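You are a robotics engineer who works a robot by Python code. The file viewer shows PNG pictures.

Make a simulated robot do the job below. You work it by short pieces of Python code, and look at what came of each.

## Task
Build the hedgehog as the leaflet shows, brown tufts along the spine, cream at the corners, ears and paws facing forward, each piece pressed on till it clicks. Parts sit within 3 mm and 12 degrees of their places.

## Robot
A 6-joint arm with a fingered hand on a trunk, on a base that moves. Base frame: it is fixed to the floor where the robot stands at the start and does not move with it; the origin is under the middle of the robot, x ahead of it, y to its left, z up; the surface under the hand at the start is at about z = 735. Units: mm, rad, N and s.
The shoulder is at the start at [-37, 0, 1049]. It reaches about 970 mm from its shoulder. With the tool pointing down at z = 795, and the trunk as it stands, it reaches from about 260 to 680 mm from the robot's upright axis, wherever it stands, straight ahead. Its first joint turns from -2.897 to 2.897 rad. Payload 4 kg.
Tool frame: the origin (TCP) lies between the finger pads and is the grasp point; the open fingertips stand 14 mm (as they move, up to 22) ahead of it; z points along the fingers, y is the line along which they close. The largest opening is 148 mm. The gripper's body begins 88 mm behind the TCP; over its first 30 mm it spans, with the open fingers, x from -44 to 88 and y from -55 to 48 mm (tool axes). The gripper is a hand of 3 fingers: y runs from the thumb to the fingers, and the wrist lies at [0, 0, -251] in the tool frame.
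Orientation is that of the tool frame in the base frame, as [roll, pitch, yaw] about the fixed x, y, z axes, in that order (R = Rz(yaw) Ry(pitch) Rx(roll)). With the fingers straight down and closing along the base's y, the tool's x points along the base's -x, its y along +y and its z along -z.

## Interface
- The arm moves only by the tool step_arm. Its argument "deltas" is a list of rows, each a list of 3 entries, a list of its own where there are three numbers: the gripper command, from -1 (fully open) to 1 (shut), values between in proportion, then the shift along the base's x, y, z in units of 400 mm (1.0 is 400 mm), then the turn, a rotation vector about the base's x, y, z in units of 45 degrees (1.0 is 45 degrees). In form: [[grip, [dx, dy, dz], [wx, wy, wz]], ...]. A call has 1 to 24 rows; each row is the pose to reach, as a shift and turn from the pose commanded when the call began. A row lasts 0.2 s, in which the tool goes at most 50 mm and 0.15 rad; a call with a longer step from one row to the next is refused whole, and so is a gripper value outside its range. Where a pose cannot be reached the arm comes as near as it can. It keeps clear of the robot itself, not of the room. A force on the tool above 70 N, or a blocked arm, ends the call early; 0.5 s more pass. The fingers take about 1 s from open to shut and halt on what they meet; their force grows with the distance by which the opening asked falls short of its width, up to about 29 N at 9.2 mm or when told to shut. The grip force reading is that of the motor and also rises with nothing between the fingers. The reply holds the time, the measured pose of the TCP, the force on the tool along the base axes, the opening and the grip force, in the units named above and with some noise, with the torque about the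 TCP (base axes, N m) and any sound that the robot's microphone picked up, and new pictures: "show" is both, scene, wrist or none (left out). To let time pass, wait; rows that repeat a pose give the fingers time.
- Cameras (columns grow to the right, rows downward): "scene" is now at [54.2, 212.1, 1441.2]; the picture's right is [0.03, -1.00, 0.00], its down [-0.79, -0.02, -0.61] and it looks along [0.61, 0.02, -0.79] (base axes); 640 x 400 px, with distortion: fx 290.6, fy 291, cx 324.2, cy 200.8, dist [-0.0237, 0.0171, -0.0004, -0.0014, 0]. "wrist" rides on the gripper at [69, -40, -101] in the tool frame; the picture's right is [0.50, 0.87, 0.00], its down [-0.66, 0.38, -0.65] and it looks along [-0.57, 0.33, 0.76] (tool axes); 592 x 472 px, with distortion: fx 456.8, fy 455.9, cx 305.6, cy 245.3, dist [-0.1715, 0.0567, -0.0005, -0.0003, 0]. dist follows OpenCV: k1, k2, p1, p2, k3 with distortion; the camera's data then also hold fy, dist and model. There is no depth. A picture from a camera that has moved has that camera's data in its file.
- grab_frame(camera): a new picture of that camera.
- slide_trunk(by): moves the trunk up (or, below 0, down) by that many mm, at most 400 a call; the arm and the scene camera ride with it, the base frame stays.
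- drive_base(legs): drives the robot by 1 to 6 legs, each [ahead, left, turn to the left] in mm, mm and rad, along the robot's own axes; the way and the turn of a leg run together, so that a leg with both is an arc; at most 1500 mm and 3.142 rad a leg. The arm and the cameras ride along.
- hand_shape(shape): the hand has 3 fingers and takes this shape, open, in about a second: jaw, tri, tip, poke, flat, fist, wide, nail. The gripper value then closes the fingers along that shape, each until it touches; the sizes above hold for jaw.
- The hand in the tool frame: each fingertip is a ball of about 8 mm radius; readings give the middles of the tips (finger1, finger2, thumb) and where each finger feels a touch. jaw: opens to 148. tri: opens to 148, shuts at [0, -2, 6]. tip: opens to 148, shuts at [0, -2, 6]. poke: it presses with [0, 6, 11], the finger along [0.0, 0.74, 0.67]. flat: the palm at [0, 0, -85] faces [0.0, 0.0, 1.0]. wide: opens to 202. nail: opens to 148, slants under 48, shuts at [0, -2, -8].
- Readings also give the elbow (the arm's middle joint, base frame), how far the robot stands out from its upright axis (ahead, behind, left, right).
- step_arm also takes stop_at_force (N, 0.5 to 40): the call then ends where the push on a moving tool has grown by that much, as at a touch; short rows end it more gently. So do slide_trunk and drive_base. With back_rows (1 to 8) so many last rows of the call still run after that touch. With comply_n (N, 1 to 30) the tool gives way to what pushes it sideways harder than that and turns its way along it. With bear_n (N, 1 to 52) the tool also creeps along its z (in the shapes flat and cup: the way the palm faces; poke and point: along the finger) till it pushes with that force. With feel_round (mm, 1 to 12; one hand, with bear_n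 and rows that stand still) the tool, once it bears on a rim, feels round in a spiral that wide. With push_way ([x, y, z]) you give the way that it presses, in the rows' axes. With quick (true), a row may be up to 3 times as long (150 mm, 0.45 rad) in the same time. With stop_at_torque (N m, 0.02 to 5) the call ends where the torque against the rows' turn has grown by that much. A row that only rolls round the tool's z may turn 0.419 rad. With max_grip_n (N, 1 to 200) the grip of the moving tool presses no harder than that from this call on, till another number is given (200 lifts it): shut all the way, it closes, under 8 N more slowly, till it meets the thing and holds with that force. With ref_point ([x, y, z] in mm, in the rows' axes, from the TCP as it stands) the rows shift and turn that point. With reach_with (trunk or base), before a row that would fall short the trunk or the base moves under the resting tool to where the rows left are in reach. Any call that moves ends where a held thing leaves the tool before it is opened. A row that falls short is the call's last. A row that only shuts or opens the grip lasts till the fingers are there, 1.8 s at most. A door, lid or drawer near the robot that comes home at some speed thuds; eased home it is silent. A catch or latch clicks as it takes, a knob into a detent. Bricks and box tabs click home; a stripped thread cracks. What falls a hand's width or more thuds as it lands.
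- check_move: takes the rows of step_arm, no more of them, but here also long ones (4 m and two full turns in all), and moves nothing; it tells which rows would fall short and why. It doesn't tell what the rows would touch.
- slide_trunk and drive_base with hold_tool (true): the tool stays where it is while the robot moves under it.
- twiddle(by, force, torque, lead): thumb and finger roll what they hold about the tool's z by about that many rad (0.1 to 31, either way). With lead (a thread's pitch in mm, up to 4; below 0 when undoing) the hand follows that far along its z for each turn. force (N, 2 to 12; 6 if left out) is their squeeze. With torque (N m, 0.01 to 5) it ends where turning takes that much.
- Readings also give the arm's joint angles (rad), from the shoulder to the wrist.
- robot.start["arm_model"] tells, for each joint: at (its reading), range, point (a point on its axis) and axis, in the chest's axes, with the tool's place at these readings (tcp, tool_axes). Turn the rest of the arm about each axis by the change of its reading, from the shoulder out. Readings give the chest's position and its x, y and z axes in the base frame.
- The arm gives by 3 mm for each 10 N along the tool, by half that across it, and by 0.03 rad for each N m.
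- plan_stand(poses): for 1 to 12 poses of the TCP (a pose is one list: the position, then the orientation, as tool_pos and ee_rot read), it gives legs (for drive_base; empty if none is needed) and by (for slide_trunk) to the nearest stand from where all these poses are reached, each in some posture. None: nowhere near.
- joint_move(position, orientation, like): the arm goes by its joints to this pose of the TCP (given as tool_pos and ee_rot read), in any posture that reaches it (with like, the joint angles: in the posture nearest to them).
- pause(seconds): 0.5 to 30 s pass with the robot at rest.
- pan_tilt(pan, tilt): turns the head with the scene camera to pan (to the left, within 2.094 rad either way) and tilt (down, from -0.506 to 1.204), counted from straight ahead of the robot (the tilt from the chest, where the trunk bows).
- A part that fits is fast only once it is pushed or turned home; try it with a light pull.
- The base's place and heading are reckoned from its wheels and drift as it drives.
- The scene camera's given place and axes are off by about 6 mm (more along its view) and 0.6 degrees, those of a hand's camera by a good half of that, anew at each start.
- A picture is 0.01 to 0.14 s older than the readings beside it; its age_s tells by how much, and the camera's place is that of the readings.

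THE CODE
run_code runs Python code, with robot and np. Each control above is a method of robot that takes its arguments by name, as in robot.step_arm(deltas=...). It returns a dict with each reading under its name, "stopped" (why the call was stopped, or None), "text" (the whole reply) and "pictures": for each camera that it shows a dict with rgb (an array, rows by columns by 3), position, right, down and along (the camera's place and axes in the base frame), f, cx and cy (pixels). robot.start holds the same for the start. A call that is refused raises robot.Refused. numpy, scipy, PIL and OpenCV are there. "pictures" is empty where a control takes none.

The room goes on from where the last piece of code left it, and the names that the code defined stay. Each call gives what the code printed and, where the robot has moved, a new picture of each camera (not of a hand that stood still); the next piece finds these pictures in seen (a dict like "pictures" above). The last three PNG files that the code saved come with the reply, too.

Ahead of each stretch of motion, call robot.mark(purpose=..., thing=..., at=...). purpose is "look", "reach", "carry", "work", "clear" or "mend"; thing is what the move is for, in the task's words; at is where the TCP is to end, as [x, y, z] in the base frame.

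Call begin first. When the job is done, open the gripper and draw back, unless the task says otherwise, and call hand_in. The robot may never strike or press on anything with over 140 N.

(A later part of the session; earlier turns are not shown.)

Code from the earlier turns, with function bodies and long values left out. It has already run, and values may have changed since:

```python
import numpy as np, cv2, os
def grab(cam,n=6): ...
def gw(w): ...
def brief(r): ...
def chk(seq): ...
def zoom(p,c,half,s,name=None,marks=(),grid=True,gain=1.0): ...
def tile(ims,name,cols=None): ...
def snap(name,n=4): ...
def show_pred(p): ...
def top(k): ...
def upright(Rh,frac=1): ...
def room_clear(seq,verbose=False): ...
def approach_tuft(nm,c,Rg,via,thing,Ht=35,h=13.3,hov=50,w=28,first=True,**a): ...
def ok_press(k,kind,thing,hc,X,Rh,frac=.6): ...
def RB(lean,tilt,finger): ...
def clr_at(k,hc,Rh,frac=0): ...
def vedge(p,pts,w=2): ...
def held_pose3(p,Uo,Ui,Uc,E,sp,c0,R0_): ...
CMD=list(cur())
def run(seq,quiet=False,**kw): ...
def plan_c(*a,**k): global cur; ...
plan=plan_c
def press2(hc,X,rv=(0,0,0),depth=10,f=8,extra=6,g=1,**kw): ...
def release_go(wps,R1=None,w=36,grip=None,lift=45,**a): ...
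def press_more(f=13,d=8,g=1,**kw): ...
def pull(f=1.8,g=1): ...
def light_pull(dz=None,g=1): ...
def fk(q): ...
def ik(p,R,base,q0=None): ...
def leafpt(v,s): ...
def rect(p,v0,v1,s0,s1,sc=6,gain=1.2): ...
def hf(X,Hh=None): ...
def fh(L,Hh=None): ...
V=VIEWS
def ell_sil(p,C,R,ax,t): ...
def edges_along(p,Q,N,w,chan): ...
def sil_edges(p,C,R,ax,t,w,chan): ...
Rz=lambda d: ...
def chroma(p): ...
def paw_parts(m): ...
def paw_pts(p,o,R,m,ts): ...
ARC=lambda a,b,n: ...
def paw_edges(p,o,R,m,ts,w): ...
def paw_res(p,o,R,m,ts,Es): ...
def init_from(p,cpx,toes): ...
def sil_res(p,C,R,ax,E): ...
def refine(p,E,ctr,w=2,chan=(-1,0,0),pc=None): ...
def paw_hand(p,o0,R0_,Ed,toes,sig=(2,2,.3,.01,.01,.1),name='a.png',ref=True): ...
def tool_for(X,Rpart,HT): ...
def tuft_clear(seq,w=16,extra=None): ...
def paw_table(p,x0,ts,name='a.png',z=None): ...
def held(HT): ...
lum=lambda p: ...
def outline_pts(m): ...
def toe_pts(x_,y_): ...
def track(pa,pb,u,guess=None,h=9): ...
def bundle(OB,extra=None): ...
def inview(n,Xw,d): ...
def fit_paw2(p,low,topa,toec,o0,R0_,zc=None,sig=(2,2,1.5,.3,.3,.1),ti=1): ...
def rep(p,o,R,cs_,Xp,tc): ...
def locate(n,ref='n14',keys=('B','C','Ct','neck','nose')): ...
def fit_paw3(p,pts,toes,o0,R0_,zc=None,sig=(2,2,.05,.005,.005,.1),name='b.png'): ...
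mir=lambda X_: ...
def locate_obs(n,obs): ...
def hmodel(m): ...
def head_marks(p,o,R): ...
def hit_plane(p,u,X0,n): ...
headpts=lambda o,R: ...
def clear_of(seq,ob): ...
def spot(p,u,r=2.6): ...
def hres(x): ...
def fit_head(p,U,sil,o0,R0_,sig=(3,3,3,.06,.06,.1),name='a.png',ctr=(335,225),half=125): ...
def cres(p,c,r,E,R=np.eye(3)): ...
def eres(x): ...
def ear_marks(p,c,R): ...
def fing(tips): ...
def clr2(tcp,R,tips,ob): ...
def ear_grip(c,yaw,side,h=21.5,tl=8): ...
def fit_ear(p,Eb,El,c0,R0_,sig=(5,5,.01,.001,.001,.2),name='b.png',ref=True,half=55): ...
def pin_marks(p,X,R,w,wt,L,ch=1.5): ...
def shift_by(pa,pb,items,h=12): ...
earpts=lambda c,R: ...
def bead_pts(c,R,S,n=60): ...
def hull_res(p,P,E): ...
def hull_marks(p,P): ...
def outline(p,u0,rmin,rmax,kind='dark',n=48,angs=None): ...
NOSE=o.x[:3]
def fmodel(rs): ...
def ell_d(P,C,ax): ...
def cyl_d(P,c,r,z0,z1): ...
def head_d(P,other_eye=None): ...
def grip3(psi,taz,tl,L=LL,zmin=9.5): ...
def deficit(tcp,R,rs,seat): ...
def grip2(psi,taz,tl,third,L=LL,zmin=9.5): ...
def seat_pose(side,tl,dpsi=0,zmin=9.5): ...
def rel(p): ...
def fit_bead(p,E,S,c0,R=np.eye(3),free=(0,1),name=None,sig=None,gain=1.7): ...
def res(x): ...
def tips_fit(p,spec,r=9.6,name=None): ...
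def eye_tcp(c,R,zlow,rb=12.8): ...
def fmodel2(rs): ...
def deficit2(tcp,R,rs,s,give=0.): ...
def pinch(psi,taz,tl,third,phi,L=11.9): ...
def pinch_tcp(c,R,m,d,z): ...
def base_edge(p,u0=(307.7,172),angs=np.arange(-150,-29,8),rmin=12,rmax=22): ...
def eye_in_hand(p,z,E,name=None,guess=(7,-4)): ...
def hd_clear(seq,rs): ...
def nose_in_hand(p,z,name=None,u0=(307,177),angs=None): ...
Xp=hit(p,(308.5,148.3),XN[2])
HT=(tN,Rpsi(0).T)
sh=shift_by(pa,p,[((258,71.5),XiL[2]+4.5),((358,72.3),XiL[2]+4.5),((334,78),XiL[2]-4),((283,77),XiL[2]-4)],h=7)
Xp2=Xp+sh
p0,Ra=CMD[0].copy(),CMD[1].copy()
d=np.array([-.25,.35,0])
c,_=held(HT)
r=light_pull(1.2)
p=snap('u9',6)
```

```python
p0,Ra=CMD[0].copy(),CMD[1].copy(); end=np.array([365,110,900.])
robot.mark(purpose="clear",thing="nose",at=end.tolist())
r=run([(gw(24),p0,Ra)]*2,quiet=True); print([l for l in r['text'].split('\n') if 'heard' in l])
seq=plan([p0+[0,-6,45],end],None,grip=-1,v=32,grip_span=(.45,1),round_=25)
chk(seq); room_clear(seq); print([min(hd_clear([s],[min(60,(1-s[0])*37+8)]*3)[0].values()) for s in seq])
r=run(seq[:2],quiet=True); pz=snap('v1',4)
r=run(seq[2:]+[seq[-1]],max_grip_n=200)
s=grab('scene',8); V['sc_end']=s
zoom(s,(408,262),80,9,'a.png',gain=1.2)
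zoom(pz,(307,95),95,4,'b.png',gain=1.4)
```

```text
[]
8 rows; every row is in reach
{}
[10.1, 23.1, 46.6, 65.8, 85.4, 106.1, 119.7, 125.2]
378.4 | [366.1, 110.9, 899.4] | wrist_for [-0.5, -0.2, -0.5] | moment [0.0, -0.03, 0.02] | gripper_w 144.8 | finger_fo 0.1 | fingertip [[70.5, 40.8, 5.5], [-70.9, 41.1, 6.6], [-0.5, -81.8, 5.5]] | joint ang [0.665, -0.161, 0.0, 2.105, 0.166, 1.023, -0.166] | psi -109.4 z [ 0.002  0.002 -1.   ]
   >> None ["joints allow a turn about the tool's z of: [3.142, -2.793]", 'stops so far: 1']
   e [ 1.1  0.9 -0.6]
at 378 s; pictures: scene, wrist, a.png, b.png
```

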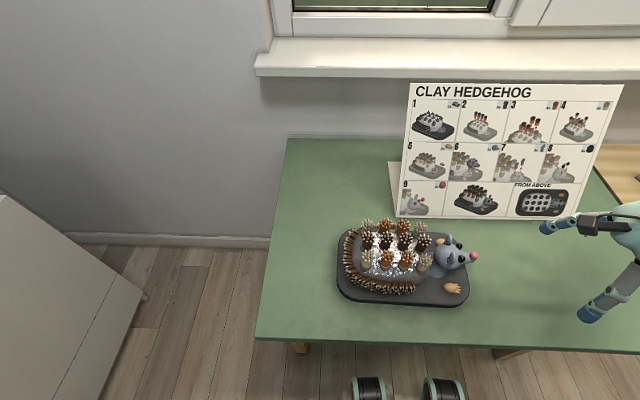

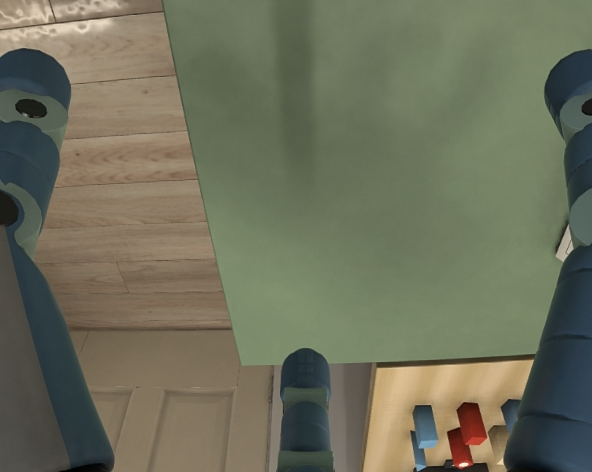

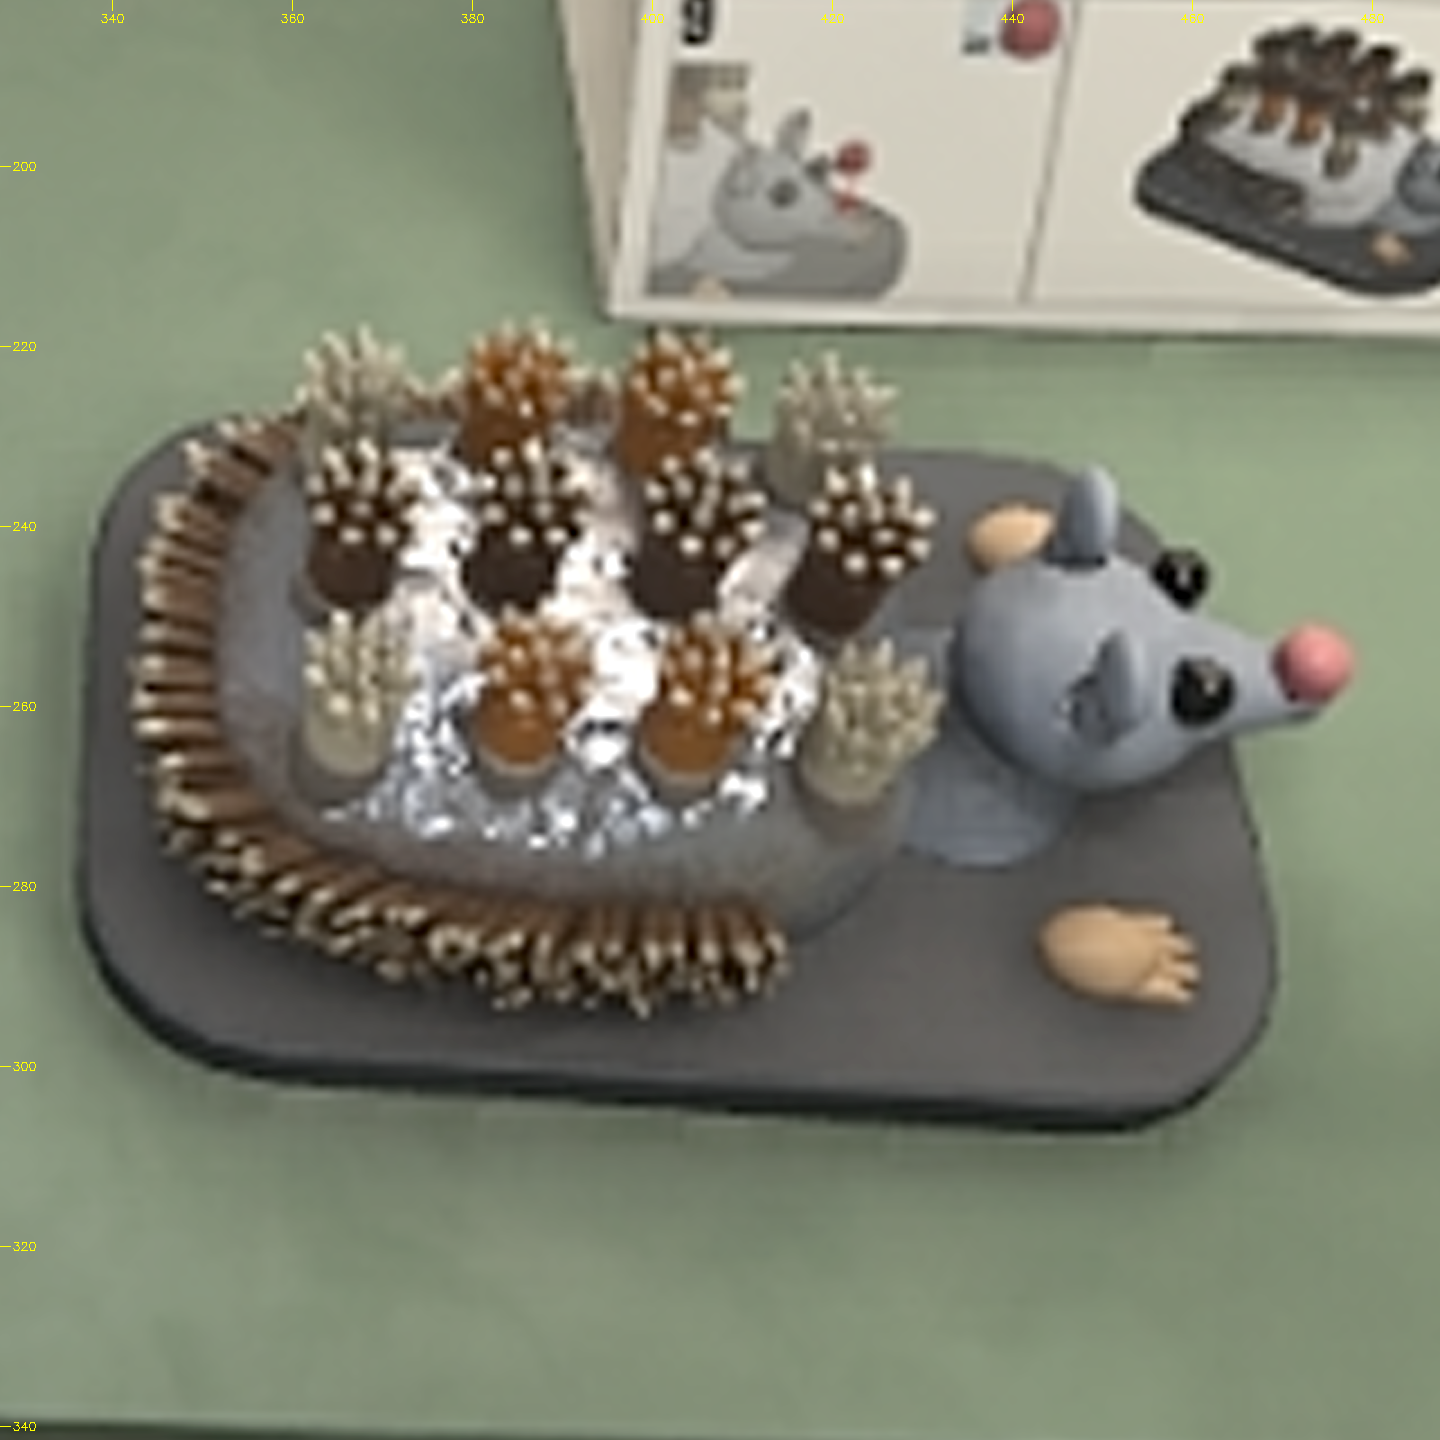

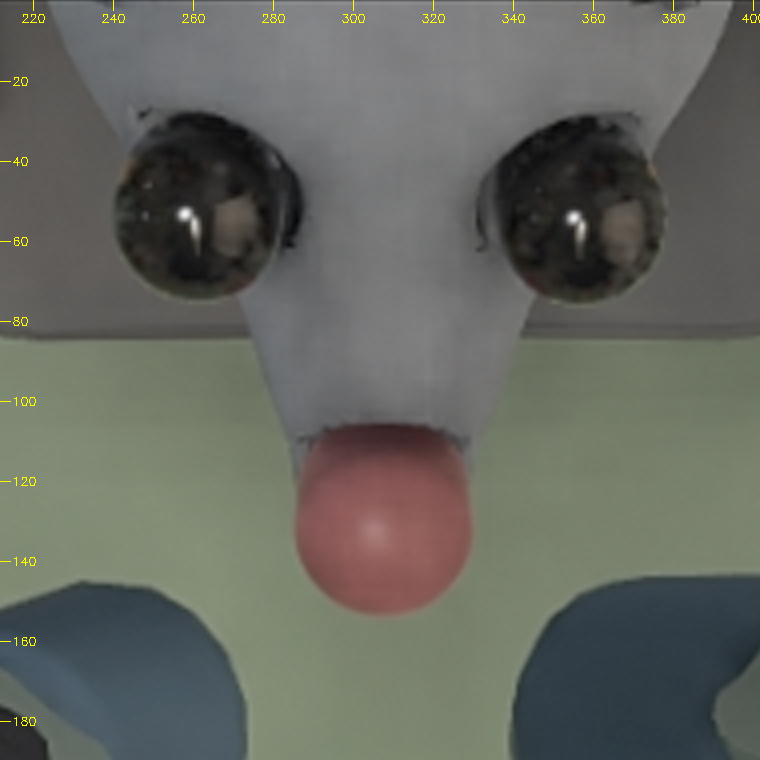

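Request:
hand_in()

```text
Handed in.
```

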